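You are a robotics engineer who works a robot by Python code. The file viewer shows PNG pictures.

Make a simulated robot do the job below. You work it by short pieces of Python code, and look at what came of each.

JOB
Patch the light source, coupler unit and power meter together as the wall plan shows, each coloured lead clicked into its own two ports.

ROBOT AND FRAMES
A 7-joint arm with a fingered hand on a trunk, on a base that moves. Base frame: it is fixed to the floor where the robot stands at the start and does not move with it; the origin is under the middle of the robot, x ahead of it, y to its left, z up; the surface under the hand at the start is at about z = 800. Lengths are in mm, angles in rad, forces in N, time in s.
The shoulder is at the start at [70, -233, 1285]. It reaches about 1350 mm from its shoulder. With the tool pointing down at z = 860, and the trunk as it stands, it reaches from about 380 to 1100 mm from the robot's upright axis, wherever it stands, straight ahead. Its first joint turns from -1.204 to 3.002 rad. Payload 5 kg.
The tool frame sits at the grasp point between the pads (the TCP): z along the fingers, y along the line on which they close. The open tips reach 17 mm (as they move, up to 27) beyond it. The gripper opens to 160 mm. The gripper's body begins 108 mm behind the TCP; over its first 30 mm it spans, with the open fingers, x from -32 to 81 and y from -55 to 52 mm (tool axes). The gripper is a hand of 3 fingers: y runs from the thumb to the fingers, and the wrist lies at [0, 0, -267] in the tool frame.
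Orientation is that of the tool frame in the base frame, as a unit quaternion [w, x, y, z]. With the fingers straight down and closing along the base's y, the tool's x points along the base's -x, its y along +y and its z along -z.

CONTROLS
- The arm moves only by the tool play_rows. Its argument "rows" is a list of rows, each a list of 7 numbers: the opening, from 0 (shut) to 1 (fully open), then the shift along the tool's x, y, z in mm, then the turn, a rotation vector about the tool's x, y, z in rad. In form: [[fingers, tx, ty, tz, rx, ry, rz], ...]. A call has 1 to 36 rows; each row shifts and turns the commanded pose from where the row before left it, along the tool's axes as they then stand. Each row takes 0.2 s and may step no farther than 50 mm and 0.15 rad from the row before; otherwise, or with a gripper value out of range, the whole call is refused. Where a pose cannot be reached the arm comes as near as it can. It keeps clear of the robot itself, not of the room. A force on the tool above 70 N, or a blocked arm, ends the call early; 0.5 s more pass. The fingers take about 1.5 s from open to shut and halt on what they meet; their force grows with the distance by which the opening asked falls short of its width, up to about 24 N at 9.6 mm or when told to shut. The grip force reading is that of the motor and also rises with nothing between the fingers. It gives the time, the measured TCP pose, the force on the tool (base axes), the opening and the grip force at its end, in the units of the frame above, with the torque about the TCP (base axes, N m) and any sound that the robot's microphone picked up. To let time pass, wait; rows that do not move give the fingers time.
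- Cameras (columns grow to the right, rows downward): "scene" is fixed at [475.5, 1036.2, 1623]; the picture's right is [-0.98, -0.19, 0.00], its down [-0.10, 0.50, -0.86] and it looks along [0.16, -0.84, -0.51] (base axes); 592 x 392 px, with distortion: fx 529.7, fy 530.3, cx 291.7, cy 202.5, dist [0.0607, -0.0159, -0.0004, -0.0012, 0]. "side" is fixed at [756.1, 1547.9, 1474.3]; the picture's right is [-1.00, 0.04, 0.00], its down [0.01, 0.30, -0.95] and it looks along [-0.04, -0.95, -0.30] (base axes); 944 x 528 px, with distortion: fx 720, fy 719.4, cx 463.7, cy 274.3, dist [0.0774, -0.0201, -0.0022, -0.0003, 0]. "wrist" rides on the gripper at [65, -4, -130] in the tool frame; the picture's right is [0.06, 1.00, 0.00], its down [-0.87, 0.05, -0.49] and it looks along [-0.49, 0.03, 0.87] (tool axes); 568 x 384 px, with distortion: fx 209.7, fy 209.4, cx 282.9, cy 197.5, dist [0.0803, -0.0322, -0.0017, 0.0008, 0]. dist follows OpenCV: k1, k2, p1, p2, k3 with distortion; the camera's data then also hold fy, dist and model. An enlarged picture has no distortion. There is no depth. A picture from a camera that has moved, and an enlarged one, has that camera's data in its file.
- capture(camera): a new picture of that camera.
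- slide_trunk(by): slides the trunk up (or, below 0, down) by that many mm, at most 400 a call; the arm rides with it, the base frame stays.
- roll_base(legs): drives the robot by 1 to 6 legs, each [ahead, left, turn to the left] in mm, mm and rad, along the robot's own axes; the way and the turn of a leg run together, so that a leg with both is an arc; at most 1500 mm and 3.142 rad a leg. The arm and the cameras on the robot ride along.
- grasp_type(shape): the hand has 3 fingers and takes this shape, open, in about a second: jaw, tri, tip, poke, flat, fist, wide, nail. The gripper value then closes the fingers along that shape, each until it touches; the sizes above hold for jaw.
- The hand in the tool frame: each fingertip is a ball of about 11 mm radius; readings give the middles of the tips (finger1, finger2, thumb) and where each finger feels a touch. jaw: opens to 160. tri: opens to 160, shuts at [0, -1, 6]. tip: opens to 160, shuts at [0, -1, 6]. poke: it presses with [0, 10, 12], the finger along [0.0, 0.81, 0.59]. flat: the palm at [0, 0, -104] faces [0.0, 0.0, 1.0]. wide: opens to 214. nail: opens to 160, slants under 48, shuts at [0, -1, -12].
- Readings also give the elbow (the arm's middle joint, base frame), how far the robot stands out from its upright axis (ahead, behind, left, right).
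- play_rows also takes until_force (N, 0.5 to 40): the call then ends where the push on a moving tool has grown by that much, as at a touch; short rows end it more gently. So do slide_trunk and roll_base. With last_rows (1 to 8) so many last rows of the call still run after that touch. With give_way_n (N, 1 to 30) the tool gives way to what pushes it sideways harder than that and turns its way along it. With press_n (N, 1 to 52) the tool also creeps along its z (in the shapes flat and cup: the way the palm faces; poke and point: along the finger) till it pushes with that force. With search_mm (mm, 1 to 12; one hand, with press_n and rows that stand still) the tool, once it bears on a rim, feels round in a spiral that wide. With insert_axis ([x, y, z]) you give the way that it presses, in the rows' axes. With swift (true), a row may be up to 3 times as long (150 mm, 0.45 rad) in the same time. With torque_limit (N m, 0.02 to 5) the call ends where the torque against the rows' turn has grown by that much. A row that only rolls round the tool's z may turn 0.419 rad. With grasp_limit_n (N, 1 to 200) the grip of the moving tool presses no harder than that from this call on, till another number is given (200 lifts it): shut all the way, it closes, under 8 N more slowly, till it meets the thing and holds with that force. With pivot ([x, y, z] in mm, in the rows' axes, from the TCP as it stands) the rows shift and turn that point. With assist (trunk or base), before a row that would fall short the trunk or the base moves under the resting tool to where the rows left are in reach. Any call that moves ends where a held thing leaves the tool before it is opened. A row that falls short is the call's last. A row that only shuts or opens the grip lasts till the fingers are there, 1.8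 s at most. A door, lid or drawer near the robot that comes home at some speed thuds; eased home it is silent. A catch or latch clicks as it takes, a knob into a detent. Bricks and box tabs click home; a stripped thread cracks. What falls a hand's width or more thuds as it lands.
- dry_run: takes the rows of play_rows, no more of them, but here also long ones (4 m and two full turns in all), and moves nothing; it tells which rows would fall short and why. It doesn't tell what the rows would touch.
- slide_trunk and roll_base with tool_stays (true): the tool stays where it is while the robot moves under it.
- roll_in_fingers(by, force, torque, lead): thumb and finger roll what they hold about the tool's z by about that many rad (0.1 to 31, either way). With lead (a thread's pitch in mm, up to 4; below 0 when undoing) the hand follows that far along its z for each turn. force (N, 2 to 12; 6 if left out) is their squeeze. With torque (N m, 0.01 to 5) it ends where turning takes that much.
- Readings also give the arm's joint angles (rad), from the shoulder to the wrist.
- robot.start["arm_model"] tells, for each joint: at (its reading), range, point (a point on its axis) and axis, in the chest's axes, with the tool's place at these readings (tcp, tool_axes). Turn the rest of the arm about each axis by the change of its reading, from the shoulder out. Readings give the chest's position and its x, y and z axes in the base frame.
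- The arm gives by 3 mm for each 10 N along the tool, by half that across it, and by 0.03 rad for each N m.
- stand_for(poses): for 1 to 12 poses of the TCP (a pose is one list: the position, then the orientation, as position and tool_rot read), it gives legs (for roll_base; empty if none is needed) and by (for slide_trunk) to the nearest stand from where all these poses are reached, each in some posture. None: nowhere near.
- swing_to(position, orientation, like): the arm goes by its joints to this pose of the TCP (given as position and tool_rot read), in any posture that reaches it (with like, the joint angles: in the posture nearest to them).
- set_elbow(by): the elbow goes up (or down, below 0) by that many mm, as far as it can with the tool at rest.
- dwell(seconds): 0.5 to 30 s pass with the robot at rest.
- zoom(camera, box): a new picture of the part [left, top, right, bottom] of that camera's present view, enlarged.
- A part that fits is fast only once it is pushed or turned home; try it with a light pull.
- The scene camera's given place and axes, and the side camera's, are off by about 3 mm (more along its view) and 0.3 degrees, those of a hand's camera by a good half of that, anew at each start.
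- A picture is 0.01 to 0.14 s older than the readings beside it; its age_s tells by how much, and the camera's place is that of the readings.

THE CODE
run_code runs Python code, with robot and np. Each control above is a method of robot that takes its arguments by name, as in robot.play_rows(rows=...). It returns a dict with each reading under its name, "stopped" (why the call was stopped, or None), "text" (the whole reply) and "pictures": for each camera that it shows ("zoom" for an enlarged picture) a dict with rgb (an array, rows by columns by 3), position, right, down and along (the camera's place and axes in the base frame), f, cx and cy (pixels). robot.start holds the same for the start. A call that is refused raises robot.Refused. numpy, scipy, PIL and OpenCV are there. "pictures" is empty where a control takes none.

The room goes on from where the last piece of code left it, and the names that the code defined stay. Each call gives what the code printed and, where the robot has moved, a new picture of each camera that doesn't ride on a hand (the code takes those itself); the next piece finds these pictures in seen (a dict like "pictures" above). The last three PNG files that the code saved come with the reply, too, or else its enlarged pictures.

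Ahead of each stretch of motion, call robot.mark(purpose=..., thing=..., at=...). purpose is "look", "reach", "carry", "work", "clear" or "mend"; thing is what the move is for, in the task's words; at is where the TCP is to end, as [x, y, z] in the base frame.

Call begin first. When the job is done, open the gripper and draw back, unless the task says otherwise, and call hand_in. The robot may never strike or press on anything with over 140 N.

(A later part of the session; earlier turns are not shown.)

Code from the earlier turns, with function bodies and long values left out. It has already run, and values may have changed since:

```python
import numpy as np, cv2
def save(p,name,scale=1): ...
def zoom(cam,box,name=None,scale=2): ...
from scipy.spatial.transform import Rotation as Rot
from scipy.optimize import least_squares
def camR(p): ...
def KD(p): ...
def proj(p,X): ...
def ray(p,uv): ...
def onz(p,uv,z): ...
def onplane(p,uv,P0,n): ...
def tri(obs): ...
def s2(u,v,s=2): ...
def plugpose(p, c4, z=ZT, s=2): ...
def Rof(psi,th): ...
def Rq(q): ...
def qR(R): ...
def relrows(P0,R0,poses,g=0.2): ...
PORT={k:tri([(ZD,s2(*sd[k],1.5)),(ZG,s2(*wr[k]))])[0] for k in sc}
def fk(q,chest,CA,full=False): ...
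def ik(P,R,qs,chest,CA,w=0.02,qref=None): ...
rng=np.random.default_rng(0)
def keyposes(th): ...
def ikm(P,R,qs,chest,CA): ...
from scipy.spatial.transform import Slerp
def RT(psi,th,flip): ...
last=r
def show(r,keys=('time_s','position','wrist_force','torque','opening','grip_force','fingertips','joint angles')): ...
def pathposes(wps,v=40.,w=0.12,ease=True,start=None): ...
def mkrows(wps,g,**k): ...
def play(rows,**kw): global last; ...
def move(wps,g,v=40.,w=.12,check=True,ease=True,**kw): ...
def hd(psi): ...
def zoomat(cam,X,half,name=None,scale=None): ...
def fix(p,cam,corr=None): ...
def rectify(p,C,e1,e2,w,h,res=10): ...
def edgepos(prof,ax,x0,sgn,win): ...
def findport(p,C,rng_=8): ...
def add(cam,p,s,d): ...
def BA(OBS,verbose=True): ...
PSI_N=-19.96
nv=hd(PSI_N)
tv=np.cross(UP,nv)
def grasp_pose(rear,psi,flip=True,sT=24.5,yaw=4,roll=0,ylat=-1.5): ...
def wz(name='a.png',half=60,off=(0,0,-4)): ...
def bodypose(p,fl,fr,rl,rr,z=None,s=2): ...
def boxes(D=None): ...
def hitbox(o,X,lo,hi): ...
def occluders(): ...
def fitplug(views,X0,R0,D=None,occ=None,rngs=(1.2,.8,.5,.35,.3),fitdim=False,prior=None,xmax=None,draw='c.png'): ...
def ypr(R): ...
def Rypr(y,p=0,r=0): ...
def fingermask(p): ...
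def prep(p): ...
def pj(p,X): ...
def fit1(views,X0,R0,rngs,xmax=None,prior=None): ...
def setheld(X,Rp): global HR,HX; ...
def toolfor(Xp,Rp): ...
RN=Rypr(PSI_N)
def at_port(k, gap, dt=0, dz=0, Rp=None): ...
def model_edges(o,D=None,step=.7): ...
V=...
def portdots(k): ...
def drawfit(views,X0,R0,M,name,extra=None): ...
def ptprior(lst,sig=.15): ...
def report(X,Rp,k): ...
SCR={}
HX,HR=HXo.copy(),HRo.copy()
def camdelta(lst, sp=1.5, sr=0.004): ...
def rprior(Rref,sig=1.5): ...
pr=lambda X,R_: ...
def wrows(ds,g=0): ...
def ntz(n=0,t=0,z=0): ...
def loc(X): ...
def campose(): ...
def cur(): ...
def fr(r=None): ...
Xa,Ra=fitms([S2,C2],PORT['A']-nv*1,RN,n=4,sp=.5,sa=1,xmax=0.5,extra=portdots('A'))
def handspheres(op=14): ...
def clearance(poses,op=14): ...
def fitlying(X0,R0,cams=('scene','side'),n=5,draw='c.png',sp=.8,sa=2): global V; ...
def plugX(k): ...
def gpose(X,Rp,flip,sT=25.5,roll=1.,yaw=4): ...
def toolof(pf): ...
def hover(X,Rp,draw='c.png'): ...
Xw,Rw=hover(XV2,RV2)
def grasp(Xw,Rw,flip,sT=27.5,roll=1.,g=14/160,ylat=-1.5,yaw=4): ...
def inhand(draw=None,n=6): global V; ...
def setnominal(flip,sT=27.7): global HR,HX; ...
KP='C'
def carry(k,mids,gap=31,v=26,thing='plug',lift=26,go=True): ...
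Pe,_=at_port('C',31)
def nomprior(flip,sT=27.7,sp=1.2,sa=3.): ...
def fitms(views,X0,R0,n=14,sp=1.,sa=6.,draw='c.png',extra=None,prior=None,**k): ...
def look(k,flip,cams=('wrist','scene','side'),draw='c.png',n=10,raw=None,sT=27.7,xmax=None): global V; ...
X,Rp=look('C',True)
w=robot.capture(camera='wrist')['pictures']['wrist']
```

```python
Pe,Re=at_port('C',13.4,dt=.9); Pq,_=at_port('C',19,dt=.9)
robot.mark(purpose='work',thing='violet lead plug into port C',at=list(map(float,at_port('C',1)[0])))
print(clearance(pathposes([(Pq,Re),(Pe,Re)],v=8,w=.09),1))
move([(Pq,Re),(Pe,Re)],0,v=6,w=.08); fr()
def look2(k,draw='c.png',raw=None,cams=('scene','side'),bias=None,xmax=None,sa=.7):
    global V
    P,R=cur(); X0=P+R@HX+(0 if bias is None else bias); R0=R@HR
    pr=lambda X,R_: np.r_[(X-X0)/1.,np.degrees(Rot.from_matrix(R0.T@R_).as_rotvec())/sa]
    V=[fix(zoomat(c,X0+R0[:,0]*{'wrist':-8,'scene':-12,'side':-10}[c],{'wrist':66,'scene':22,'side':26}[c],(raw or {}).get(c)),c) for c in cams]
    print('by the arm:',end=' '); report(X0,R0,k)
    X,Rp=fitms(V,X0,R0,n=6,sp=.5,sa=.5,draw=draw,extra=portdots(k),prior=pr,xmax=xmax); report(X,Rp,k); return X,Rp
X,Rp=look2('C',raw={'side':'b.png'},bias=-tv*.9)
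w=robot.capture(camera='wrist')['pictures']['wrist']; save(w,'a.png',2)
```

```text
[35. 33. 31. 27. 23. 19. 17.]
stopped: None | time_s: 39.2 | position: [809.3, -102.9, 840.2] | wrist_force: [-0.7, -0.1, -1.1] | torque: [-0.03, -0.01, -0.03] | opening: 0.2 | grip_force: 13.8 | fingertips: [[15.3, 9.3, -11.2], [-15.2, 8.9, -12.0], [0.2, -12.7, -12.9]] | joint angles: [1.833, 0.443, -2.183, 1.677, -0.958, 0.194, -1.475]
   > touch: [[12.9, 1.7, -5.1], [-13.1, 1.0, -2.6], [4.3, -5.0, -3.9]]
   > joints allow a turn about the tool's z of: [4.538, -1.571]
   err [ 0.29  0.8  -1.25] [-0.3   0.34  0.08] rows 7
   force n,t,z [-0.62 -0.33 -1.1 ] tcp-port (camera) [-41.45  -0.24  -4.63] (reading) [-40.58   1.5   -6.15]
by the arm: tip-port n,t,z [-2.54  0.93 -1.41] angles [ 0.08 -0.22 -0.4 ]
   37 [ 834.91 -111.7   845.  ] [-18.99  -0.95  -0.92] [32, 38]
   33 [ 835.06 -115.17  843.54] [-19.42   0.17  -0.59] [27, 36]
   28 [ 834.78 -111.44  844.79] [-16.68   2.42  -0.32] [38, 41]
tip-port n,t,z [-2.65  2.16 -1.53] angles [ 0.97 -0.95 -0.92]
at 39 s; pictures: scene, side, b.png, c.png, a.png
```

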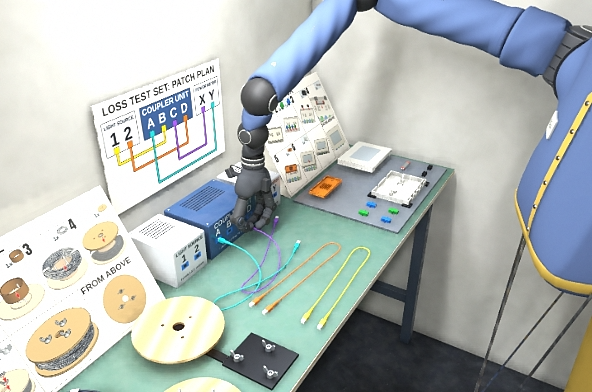

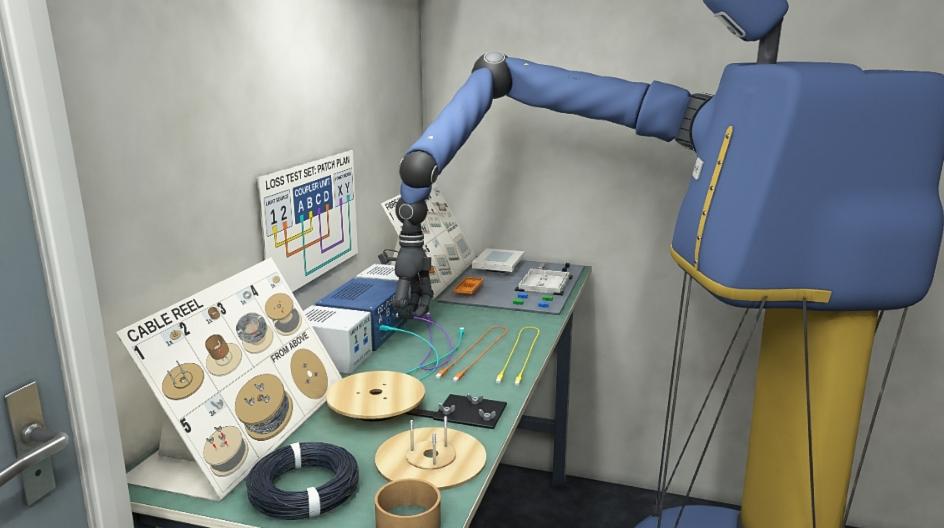

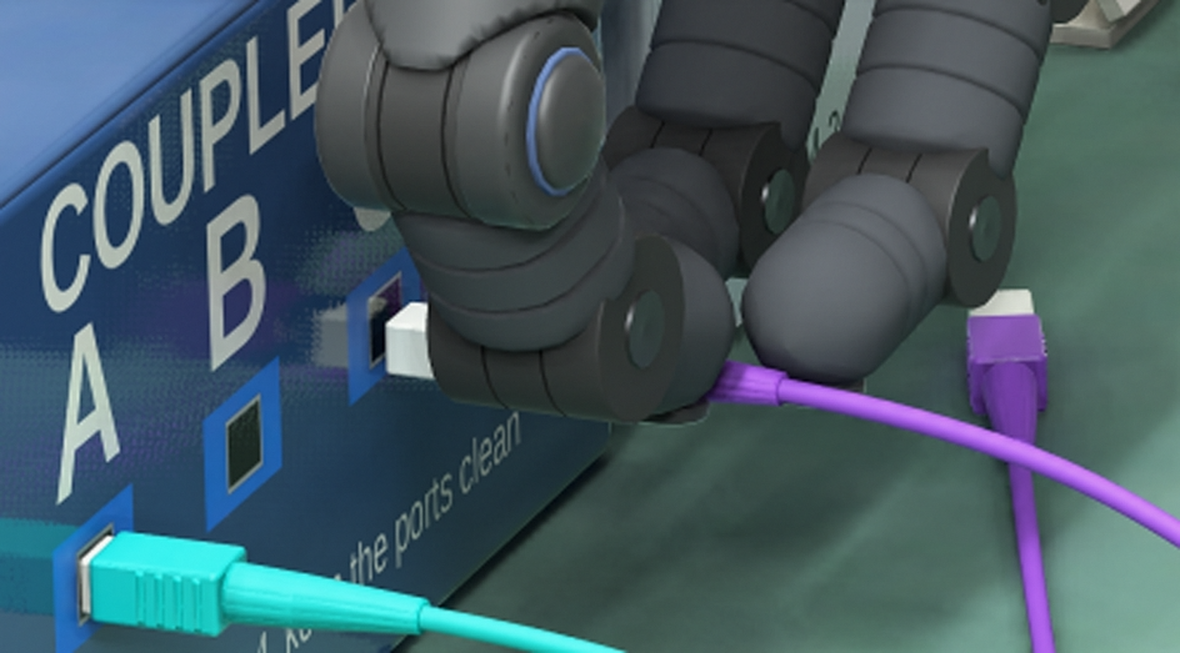

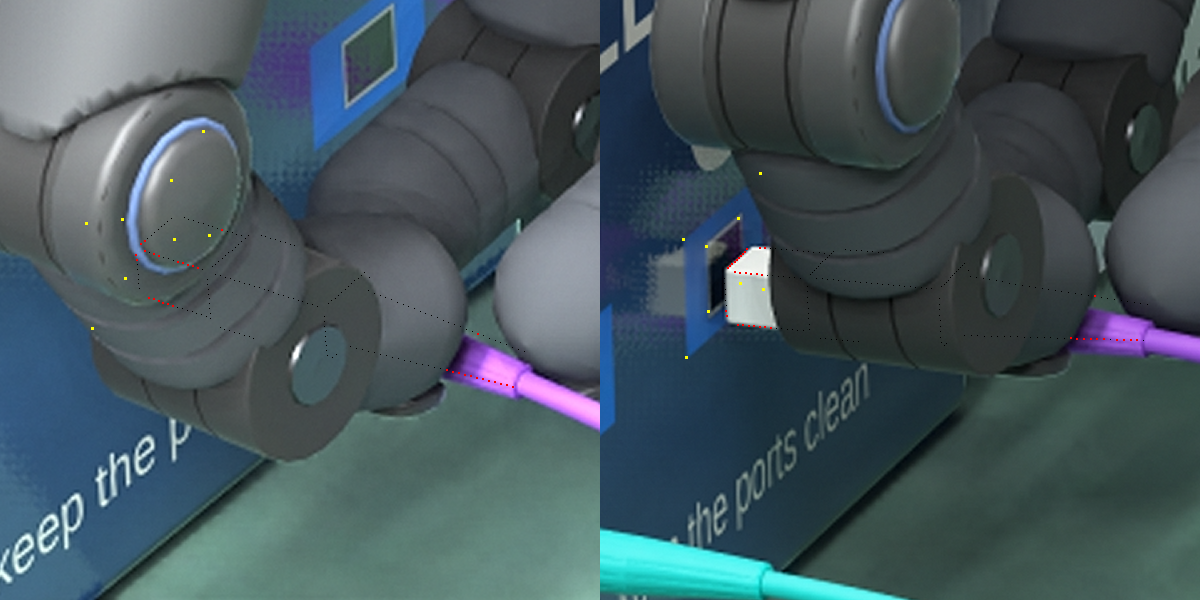

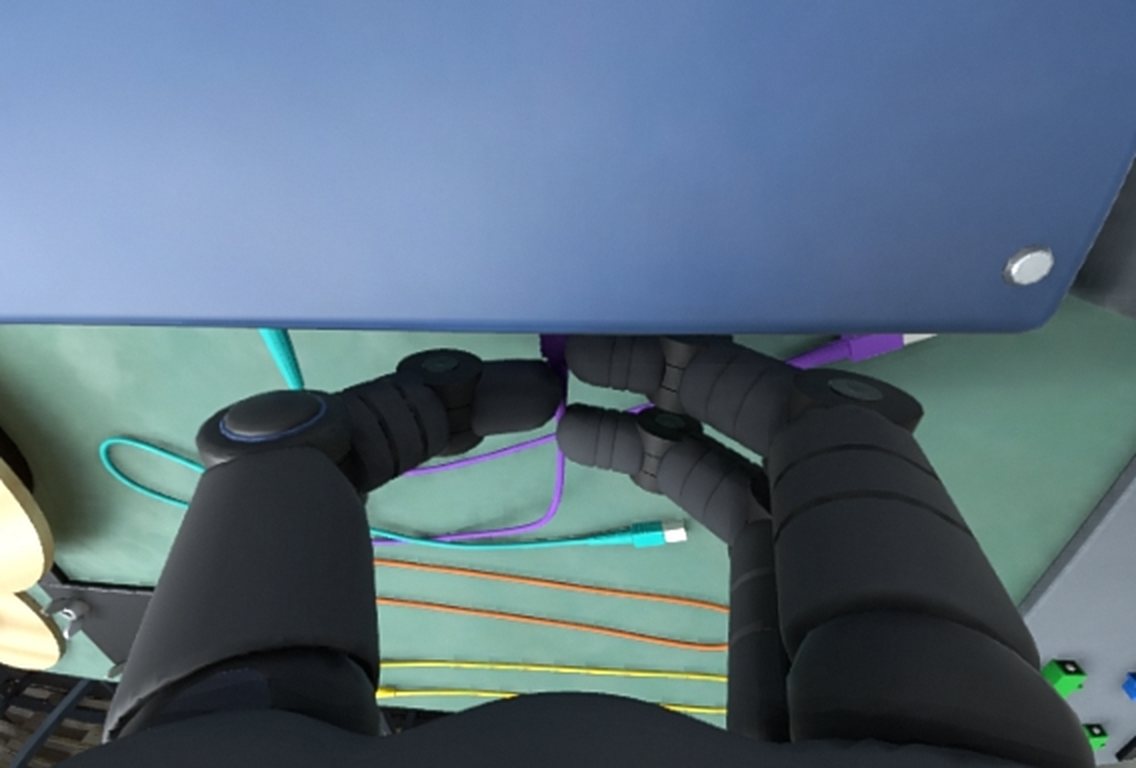

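```python
HUE={'teal':178,'violet':280,'orange':25,'yellow':54}; COL='violet'
def classes(p):
    key='cls'+COL
    if key not in p:
        h=cv2.cvtColor(np.ascontiguousarray(cv2.GaussianBlur(p['rgb'],(0,0),.6)),cv2.COLOR_RGB2HSV_FULL).astype(float); H=h[...,0]*360/256; S=h[...,1]/255; Vv=h[...,2]
        dh=np.abs((H-HUE[COL]+180)%360-180)
        p[key]=(((S<.2)&(Vv>120)), (dh<20)&(S>(.45 if COL=='teal' else .25))&(Vv>45))
    return p[key]
def fit1(views,X0,R0,rngs,xmax=None,prior=None):
    X0=np.array(X0,float); R0=np.array(R0)
    for it,rg in enumerate(rngs):
        M=[]
        for p in views:
            prep(p); E=model_edges(R0.T@(p['position']-X0)); cw,cc=classes(p)
            Xm=np.array([e[0] for e in E]);Em=np.array([e[1] for e in E]);kd=np.array([e[2] for e in E]);bi=np.array([e[3] for e in E])
            Xw=X0+Xm@R0.T; uv=pj(p,Xw); d=pj(p,Xw+.1*Em@R0.T)-uv; d/=np.linalg.norm(d,axis=1)[:,None]+1e-9; n=np.c_[-d[:,1],d[:,0]]
            ctr=np.c_[np.where(bi==0,np.clip(Xm[:,0],4,7),np.where(bi==1,np.clip(Xm[:,0],-13,-4),Xm[:,0])),0*bi,0*bi]
            n*=np.where(((uv-pj(p,X0+ctr@R0.T))*n).sum(1)<0,-1,1)[:,None]      # outward
            sc_=p['f']/((X0-p['position'])@p['along']); ok=np.ones(len(Xm),bool)
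            if xmax is not None: ok&=Xm[:,0]<xmax
            s=np.linspace(-1,1,41)*max(rg*sc_,1.8); Q=uv[:,None]+n[:,None]*s[None,:,None]; H,W=p['rgb'].shape[:2]
            ok&=(Q[...,0].min(1)>4)&(Q[...,0].max(1)<W-5)&(Q[...,1].min(1)>4)&(Q[...,1].max(1)<H-5)
            sm=lambda Q: cv2.remap(p['blur'],Q[...,0].astype(np.float32),Q[...,1].astype(np.float32),cv2.INTER_LINEAR)
            at=lambda m,Q: m[np.clip(Q[...,1].round().astype(int),0,H-1),np.clip(Q[...,0].round().astype(int),0,W-1)]
            g=np.linalg.norm(sm(Q+.5*n[:,None])-sm(Q-.5*n[:,None]),axis=-1)
            Qi=Q-n[:,None]*2.2; ins=np.where((bi==0)[:,None],at(cw,Qi),at(cc,Qi))
            if sc_>5.5 and p.get('cam')=='wrist': ins|=~at(p['fm'],Qi)&(bi==0)[:,None]
            j=(g*ins*np.exp(-.5*(s/s[-1]/.9)**2)).argmax(1); ii=np.arange(len(j)); ok&=ins[ii,j]
            for i in range(len(j)):
                while 0<j[i]<40 and max(g[i,j[i]-1],g[i,j[i]+1])>g[i,j[i]]: j[i]+=1 if g[i,j[i]+1]>g[i,j[i]-1] else -1
            gm=g[ii,j]; ok&=(j>0)&(j<40)&(gm>3); q=uv+n*s[j][:,None]
            if p.get('cam')=='wrist': ok&=~at(p['fm'],q)
            wgt=np.where(kd==1,1,.6)*np.minimum(1,gm/20)**.5*(1 if p.get('cam')=='wrist' else .8)
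            M.append((p,Xm[ok],q[ok],n[ok],wgt[ok],sc_))
        def f(x):
            R=R0@Rot.from_rotvec(x[3:6]).as_matrix(); r_=[((pj(p,X0+x[:3]+Xm@R.T)-q)*n).sum(1)/sc_*w_/.1 for p,Xm,q,n,w_,sc_ in M if len(Xm)]
            r_=np.concatenate(r_) if r_ else np.zeros(0); c=1.5 if rg<.7 else 3
            r_=np.sign(r_)*c*np.sqrt(np.log1p((r_/c)**2))
            return np.r_[r_,prior(X0+x[:3],R) if prior is not None else [],x[:3]*.3,x[3:]*3]
        s_=least_squares(f,np.zeros(6),x_scale=[1,1,1,.05,.05,.05],max_nfev=20); x=s_.x
        X0=X0+x[:3];R0=R0@Rot.from_rotvec(x[3:6]).as_matrix()
    score=sum((w_*np.exp(-.5*(((pj(p,X0+Xm@R0.T)-q)*n).sum(1)/sc_/.13)**2)).sum() for p,Xm,q,n,w_,sc_ in M if len(Xm))
    return score,X0,R0,M
_fix=fix
def fix(p,cam,corr=None): q=_fix(p,cam,corr); q['cam']=cam; return q
X,Rp=look2('C',bias=-tv*.9,sa=1.5)
COL='teal'; XT1,RT1=fitlying(np.array([683,-106,802.8]),Rypr(-105),n=1,draw=None) if False else (None,None); COL='violet'
Wl1=fix(zoomat('wrist',SCR['cFR'],47,'a.png'),'wrist'); print(proj(Wl1,SCR['cFR'])*2)
Wl2=fix(zoomat('wrist',PORT['A']-nv*38,47,'b.png'),'wrist'); print(proj(Wl2,[Xa+Ra@[-42.3,0,0],Xa+Ra@[-30,0,0]])*2,proj(Wl2,[PORT['A']-nv*43.8,PORT['A']-nv*31.5])*2)
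```

```text
by the arm: tip-port n,t,z [-2.54  0.93 -1.41] angles [ 0.08 -0.22 -0.4 ]
   52 [ 834.94 -113.38  844.09] [-19.57   1.28  -0.93] [24, 56]
   43 [ 834.91 -112.25  844.66] [-20.86  -0.27  -1.31] [22, 48]
   43 [ 834.9  -112.14  844.72] [-20.74  -0.23  -1.46] [22, 47]
tip-port n,t,z [-2.06  0.48 -2.02] angles [ 0.39  1.28 -0.93]
[[554.9 438.7]]
[[603.22 485.56]
 [523.8  297.73]] [[593.41 489.01]
 [520.71 298.4 ]]
at 39 s; pictures: c.png, a.png, b.png
```

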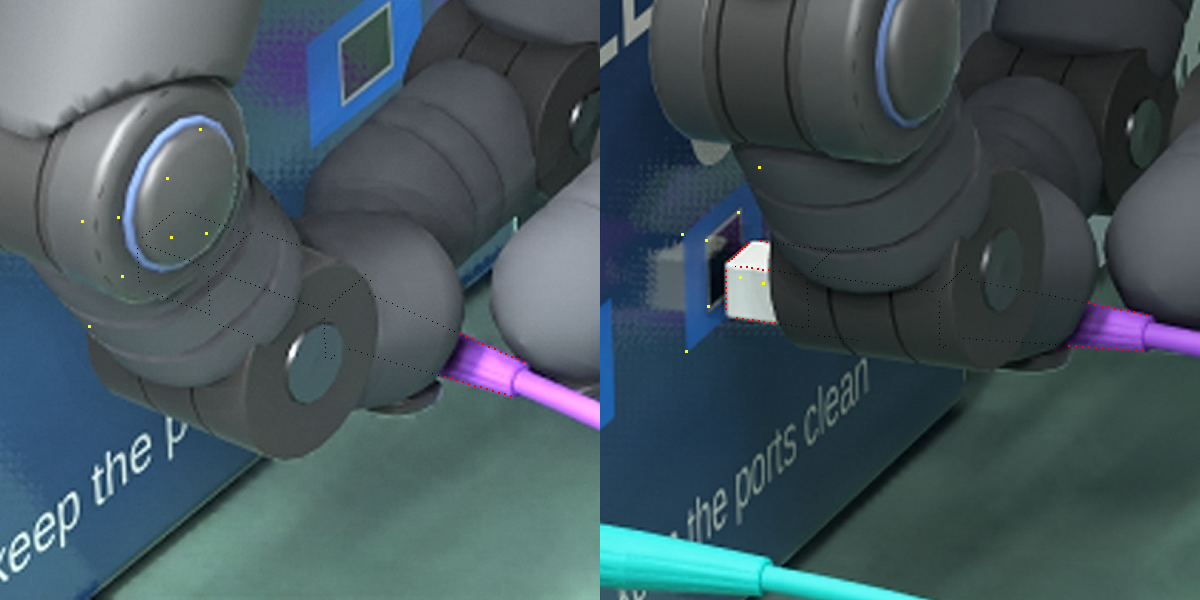

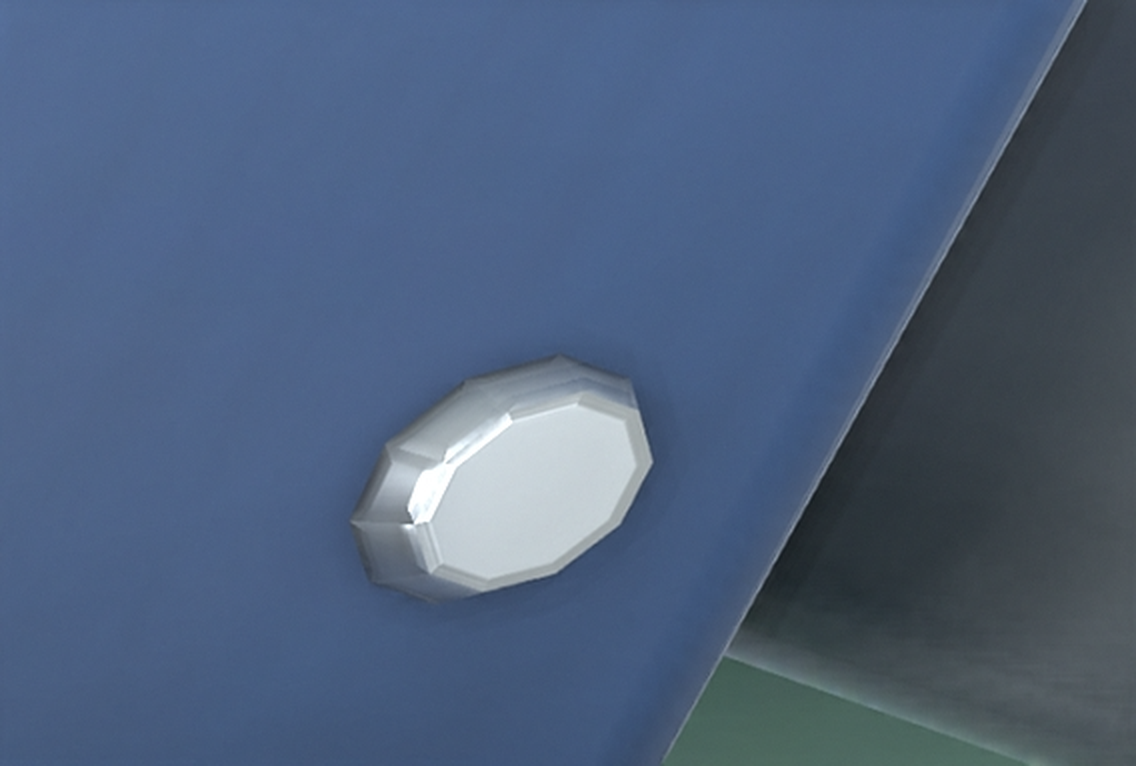

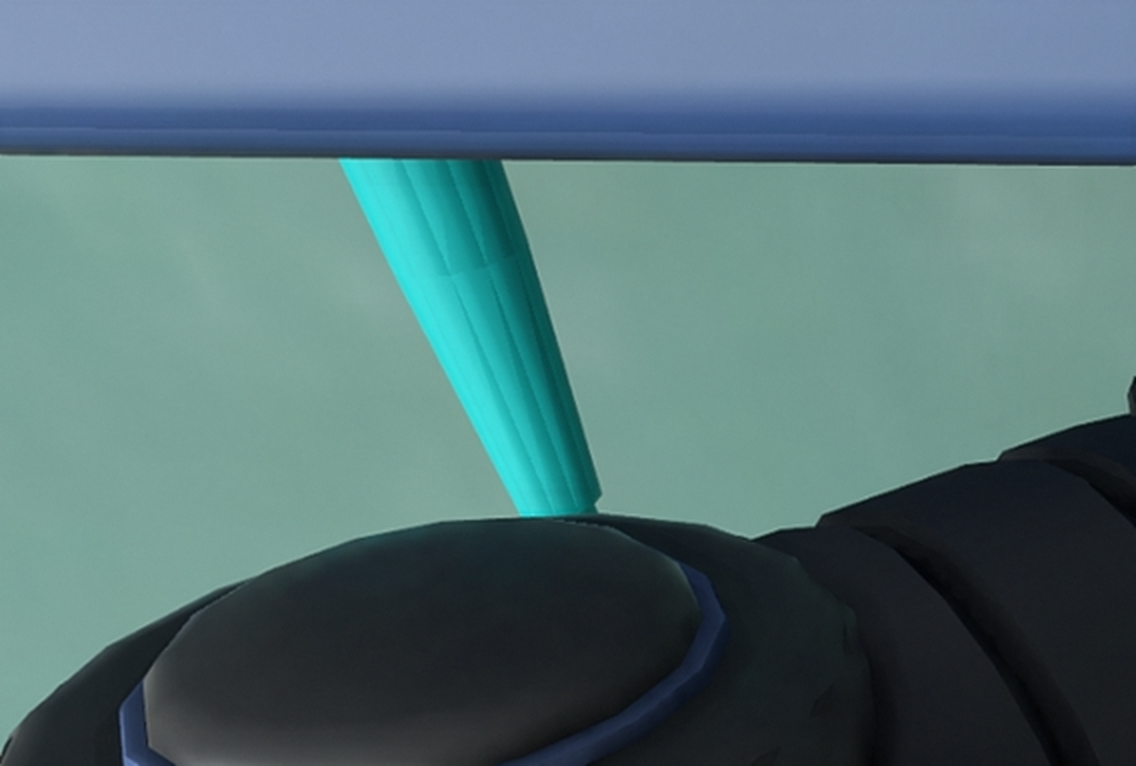

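```python
cf=camdelta([(Wl1,SCR['cFR'],s2(512,482)),(Wl2,Xa+Ra@[-42.3,0,0],s2(563,510))],sp=2,sr=.003)
Wc=fix(zoomat('wrist',X-Rp[:,0]*20,60),'wrist'); Wcc=cf(Wc)
P,R=toolof(Wcc); report(P+R@HX,R@HR,'C')
X0,R0=X,Rp; pr=lambda X,R_: np.r_[(X-X0)/1.,np.degrees(Rot.from_matrix(R0.T@R_).as_rotvec())/1.]
X2,Rp2=fitms([Wcc]+V,X0,R0,n=6,sp=.3,sa=.5,extra=portdots('C'),prior=pr); report(X2,Rp2,'C')
```

```text
tool is off its reading by n,t,z [ 0.65 -1.73 -1.57] [-0.03 -0.   -0.04] res [ 0.01  0.02  0.02 -0.04]
tip-port n,t,z [-1.89  0.08 -2.97] angles [ 0.04 -0.2  -0.43]
   66 [ 834.99 -114.1   843.82] [-20.51   0.94  -1.19] [18, 23, 56]
   66 [ 834.99 -114.12  843.82] [-20.56   0.92  -1.08] [18, 23, 55]
   65 [ 834.99 -114.09  843.83] [-20.49   0.94  -1.27] [18, 23, 56]
tip-port n,t,z [-1.76 -0.36 -2.35] angles [-0.55  0.94 -1.19]
at 39 s; pictures: c.png
```

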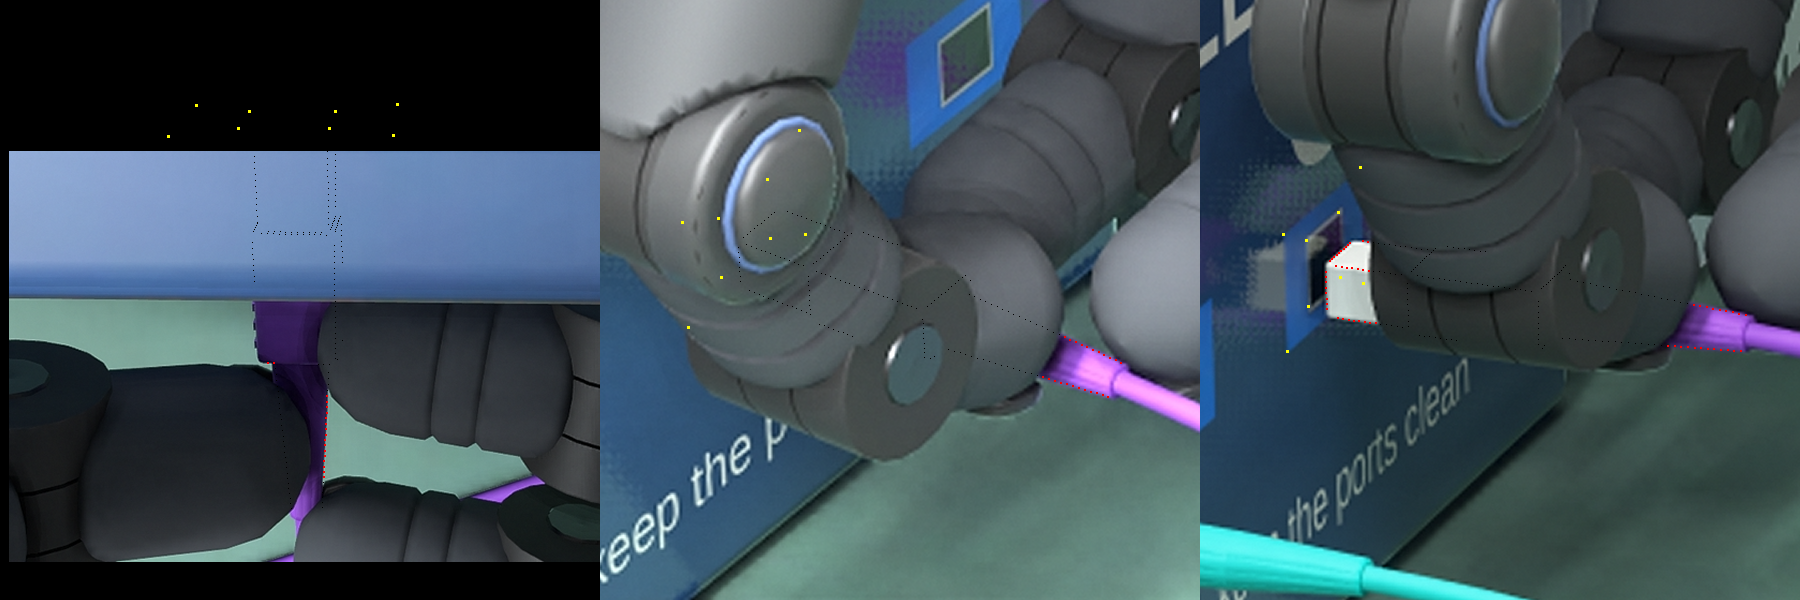

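```python
def depth(k,draw='c.png',guess=None):
    # plug's depth from the boot as the fixed cameras see it
    X0=PORT[k]-nv*(guess if guess is not None else 1.3); R0=RN
    pr=lambda X,R_: np.r_[loc(X)[1:]/.3,np.degrees(Rot.from_matrix(R0.T@R_).as_rotvec())/2.]
    Vv=[fix(zoomat(c,X0-nv*20,{'scene':22,'side':26}[c]),c) for c in ('scene','side')]
    return Vv
def enter(dn,dt,dz,inn=2.8):
    tot=-dn+inn; n=int(np.ceil((tot-.4)/1.3))
    r_=play(wrows([ntz(0,-dt*.7,-dz*.7),ntz(.4,-dt*.3,-dz*.3)]+[ntz((tot-.4)/n)]*n),until_force=4); fr(); return r_['stopped'] is None and abs(np.array(r_['wrist_force'])@nv)<3.2
def home(d=12.,f=18):
    n=int(round(d/1.5)); r_=play(wrows([ntz(d/n)]*n),until_force=f); fr(); return 'snap' in r_['text'] or 'click' in r_['text']
def sideview(k,name='b.png'):
    S=fix(zoomat('side',PORT[k]-nv*20,20,name),'side'); print('boot end for gaps 0,5,10:',(proj(S,[PORT[k]-nv*(41.6+g) for g in (0,5,10)])*1.25).round(0).tolist()); return S
ok=enter(-1.85,-.1,-2.25); print(ok)
S2=sideview('C','a.png')
if ok: print(home(11)); S2=sideview('C')
```

```text
stopped: None | time_s: 40.7 | position: [813.0, -103.3, 843.3] | wrist_force: [-1.8, 0.7, -0.8] | torque: [0.02, 0.04, -0.05] | opening: 0.2 | grip_force: 13.8 | fingertips: [[15.3, 9.3, -11.2], [-15.0, 7.5, -10.7], [0.2, -12.7, -12.9]] | joint angles: [1.833, 0.442, -2.182, 1.669, -0.96, 0.199, -1.48]
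   > touch: [[12.8, 1.5, -5.0], [-13.7, 0.3, -3.0], [3.8, -5.0, -3.3]]
   > joints allow a turn about the tool's z of: [4.538, -1.571]
   force n,t,z [-1.93  0.04 -0.8 ] tcp-port (camera) [-37.05   0.42  -2.64] (reading) [-36.96   2.39  -3.05]
True
boot end for gaps 0,5,10: [[707.0, 368.0], [744.0, 372.0], [781.0, 377.0]]
stopped: None | time_s: 42.5 | position: [818.7, -107.7, 842.7] | wrist_force: [-13.0, 5.5, 0.9] | torque: [-0.02, -0.03, 0.04] | opening: 0.2 | grip_force: 14.4 | fingertips: [[15.4, 10.0, -10.6], [-15.0, 7.5, -10.7], [0.2, -12.7, -12.9]] | joint angles: [1.829, 0.438, -2.185, 1.646, -0.96, 0.211, -1.499]
   > touch: [[12.4, 2.0, -4.5], [-15.1, 0.3, -3.4], [6.1, -5.3, -3.6]]
   > joints allow a turn about the tool's z of: [4.712, -1.571]
   force n,t,z [-14.1    0.73   0.9 ] tcp-port (camera) [-29.81   1.1   -4.36] (reading) [-30.1    0.2   -3.65]
False
boot end for gaps 0,5,10: [[707.0, 368.0], [744.0, 372.0], [781.0, 377.0]]
at 43 s; pictures: scene, side, a.png, b.png
```

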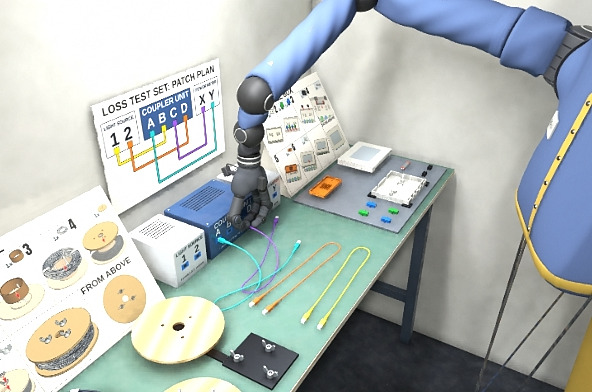

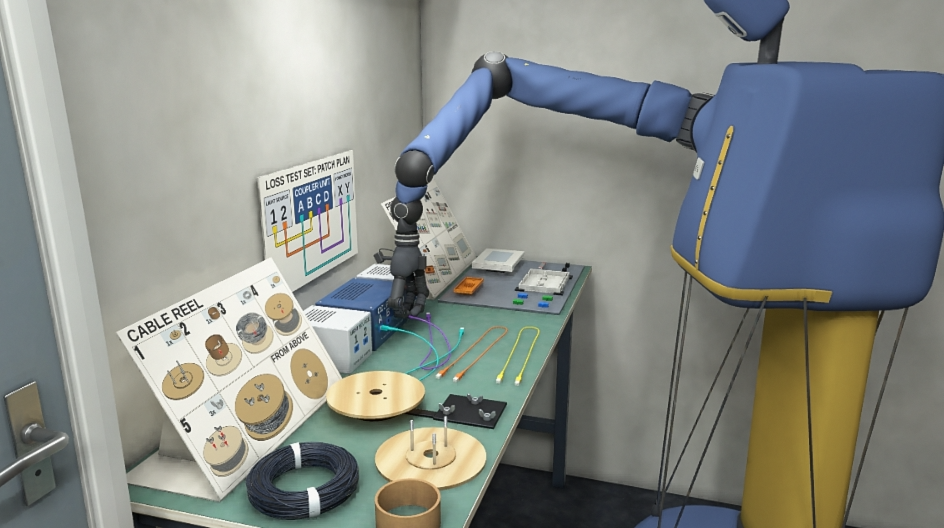

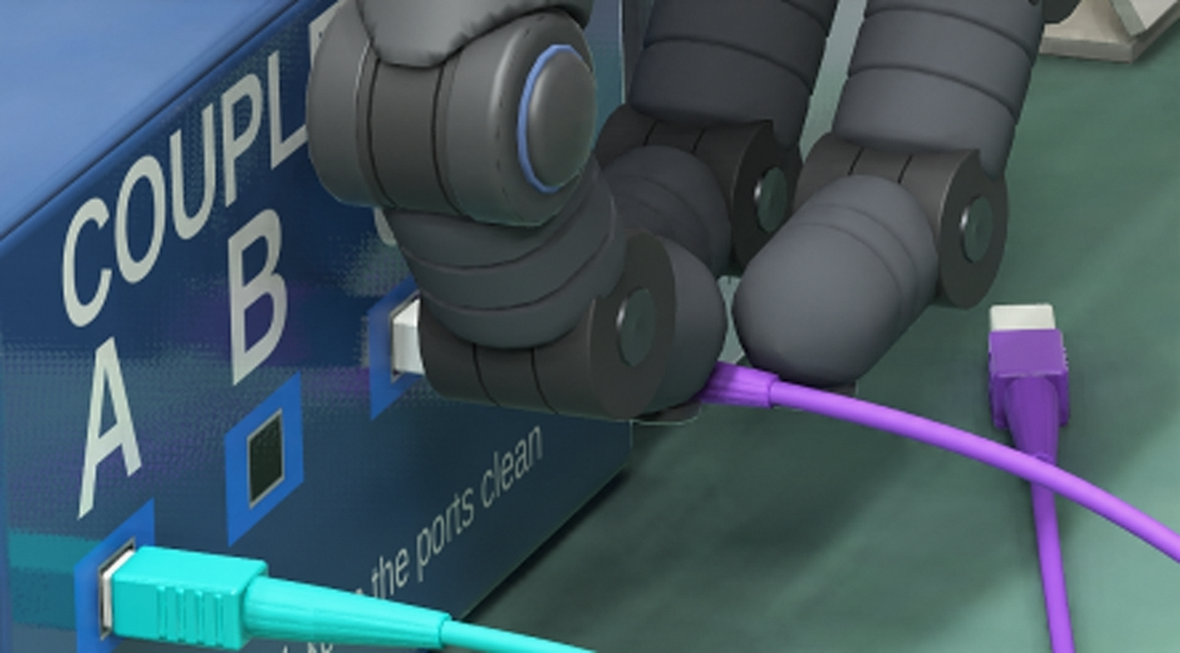

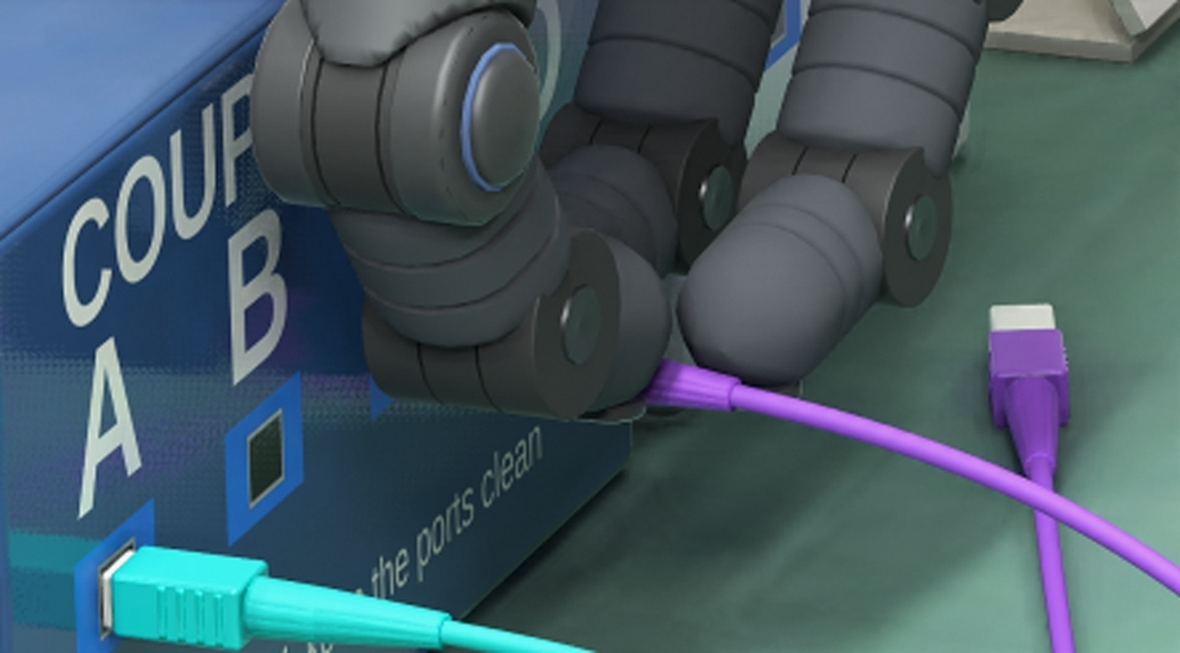

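```python
play(wrows([ntz(0,0,1.),ntz(.5,0,1.),ntz(1),ntz(1),ntz(1)]),until_force=10,grasp_limit_n=18); fr()
S2=sideview('C')
```

```text
stopped: None | time_s: 43.7 | position: [823.8, -109.1, 844.0] | wrist_force: [-10.8, 3.9, -2.4] | torque: [0.0, 0.04, 0.08] | opening: 0.2 | grip_force: 17.4 | fingertips: [[15.4, 10.0, -10.6], [-15.0, 7.5, -10.7], [0.2, -12.7, -12.9]] | joint angles: [1.831, 0.438, -2.185, 1.637, -0.962, 0.218, -1.506]
   > touch: [[12.5, 2.1, -5.5], [-13.6, -0.5, -2.9], [3.9, -5.3, -2.2]]
   > joints allow a turn about the tool's z of: [4.712, -1.571]
   > heard: snap
   force n,t,z [-11.48  -0.02  -2.4 ] tcp-port (camera) [-26.6    1.14  -2.56] (reading) [-24.83   0.63  -2.35]
boot end for gaps 0,5,10: [[707.0, 368.0], [744.0, 372.0], [781.0, 377.0]]
at 44 s; pictures: scene, side, b.png
```

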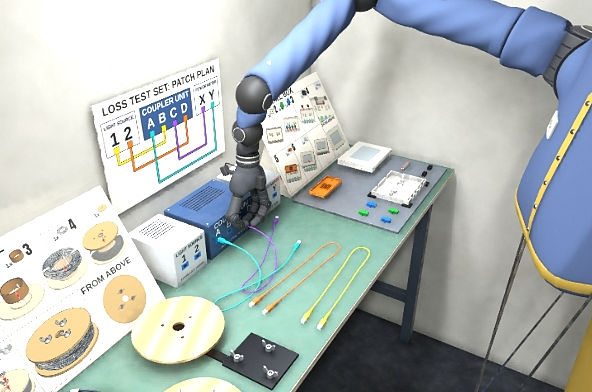

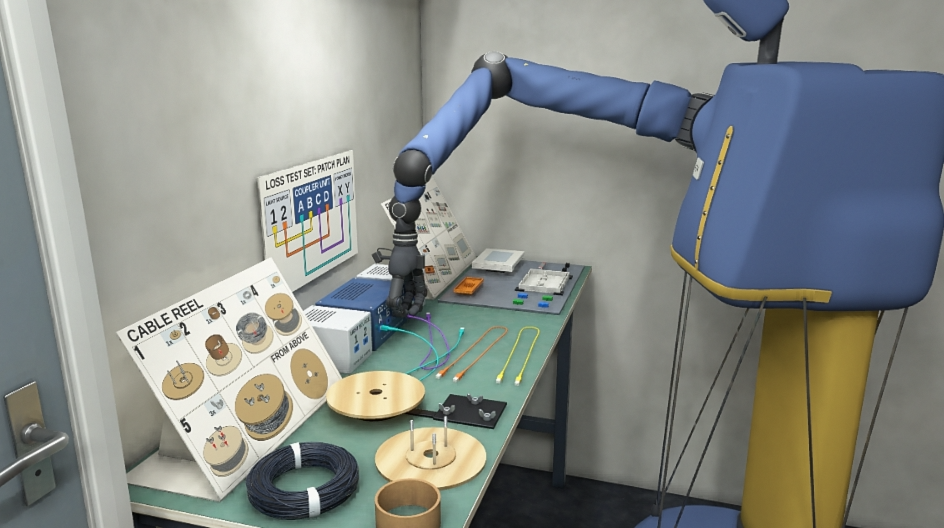

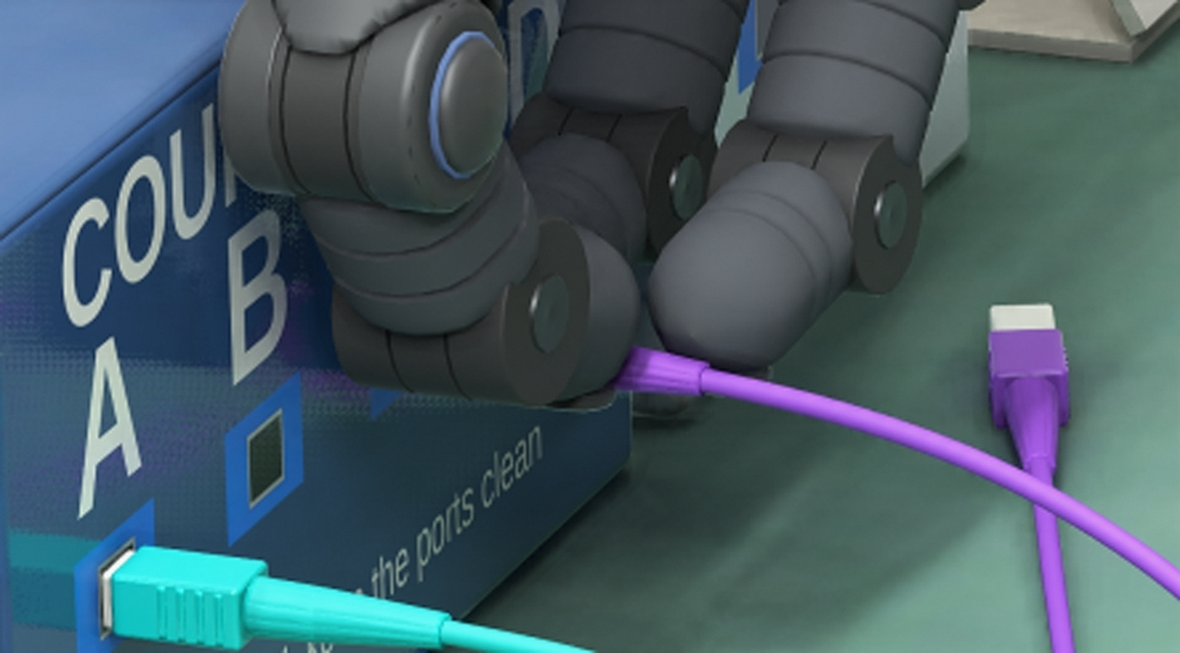

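```python
def pull(d=6.8):
    r_=play(wrows([ntz(-d*.3),ntz(-d*.3),ntz(-d*.25),ntz(-d*.15),ntz(0),ntz(0)])); fr(); return np.array(r_['wrist_force'])@nv
print(pull()); S2=sideview('C')
```

```text
stopped: None | time_s: 45.0 | position: [823.5, -109.3, 844.4] | wrist_force: [6.7, -0.8, -2.0] | torque: [0.02, 0.13, 0.08] | opening: 0.2 | grip_force: 18.0 | fingertips: [[15.7, 8.8, -11.2], [-15.0, 7.5, -10.7], [0.2, -12.7, -12.9]] | joint angles: [1.833, 0.44, -2.182, 1.644, -0.963, 0.213, -1.499]
   > mean force: [6.04, -0.77, -2.41]
   > touch: [[11.9, 2.5, -4.5], [-14.1, -0.1, -2.6], [5.1, -5.3, -3.6]]
   > joints allow a turn about the tool's z of: [4.712, -1.571]
   force n,t,z [ 6.57  1.54 -2.  ] tcp-port (camera) [-26.91   0.29  -1.26] (reading) [-25.05   0.34  -1.95]
6.570630042710941
boot end for gaps 0,5,10: [[707.0, 368.0], [744.0, 372.0], [781.0, 377.0]]
at 45 s; pictures: scene, side, b.png
```

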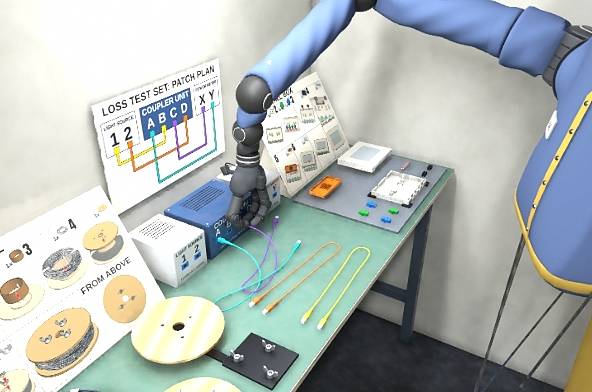

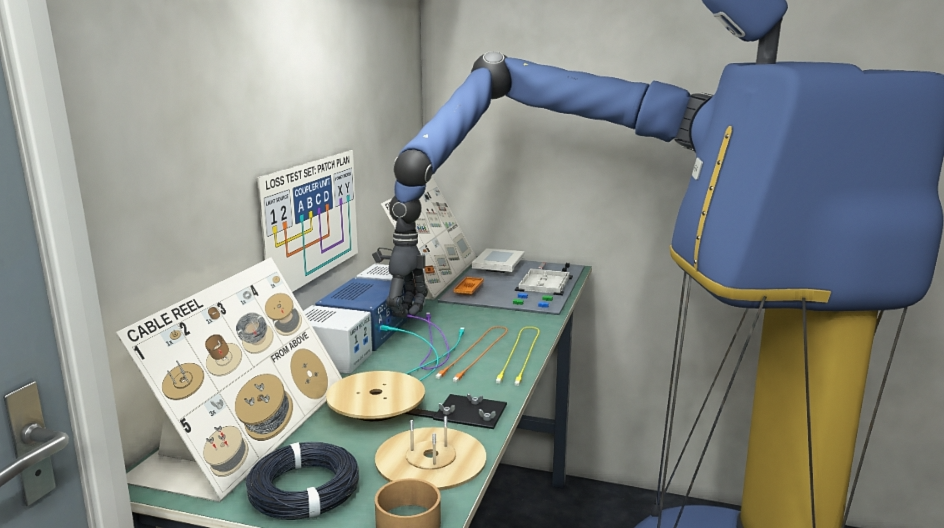

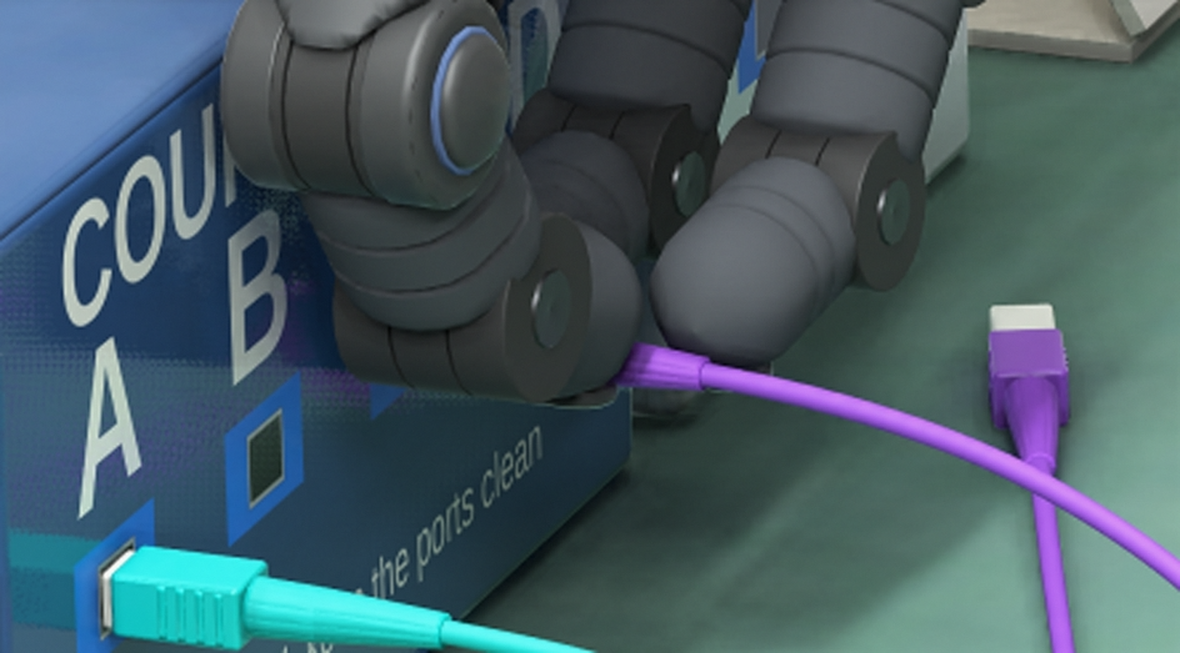

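```python
def release(thing,g=13/160):
    P,R=cur(); robot.mark(purpose='clear',thing=thing,at=list(map(float,P+ntz(-18,0,45))))
    play(wrows([ntz(.8)],g)+wrows([ntz(0),ntz(0),ntz(0,0,1),ntz(-1,0,3),ntz(-2,0,9),ntz(-5,0,16),ntz(-10,0,16)],g)); fr()
def seat(k,col,draw='c.png',cams=('side','scene')):
    global COL,KP
    COL=col; KP=k; X0=PORT[k]-nv*.7
    pr=lambda X,R_: np.r_[loc(X)[1:]/.25,np.degrees(Rot.from_matrix(RN.T@R_).as_rotvec())/4.]
    Vv=[fix(zoomat(c,X0-nv*18,{'scene':18,'side':22,'wrist':66}[c]),c) for c in cams]
    X,Rp=fitms(Vv,X0,RN,n=6,sp=.5,sa=1.5,xmax=.3,draw=draw,extra=portdots(k),prior=pr); print(k,'body front n,t,z',loc(X),'angles',ypr(Rp)-[PSI_N,0,0]); return X,Rp
release('violet lead plug')
Xc,Rc=seat('C','violet'); Xa,Ra=seat('A','teal',draw=None)
S=zoomat('side',PORT['B']-nv*15,22,'b.png')
Wv=zoom('scene',[170,180,390,345],'a.png')
```

```text
stopped: None | time_s: 48.9 | position: [805.6, -102.1, 890.0] | wrist_force: [-0.3, 0.8, -0.8] | torque: [-0.02, 0.01, 0.01] | opening: 12.4 | grip_force: 0.0 | fingertips: [[14.8, 16.8, -11.9], [-14.9, 16.7, -11.0], [0.2, -19.4, -13.4]] | joint angles: [1.887, 0.459, -2.15, 1.71, -1.007, 0.229, -1.461]
   > joints allow a turn about the tool's z of: [4.538, -1.571]
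   force n,t,z [-0.56  0.65 -0.8 ] tcp-port (camera) [-45.71   0.52  44.14] (reading) [-44.33   0.99  43.65]
   143 [ 847.   -118.19  846.32] [-21.06   0.18  -2.62] [139, 134]
   142 [ 847.02 -118.25  846.29] [-21.07   0.13  -2.61] [137, 135]
   142 [ 846.99 -118.19  846.32] [-20.89   0.32  -2.59] [137, 134]
C body front n,t,z [ 0.07  0.01 -0.03] angles [-1.1   0.18 -2.62]
   142 [877.06 -31.13 846.33] [-19.63   0.63  -4.3 ] [138, 135]
   140 [877.07 -31.13 846.33] [-19.62   0.63  -4.3 ] [136, 135]
   140 [877.07 -31.14 846.32] [-19.67   0.6   -4.42] [137, 135]
A body front n,t,z [-1.4  -0.05 -0.03] angles [ 0.33  0.63 -4.3 ]
at 49 s; pictures: scene, side, c.png, b.png, a.png
```

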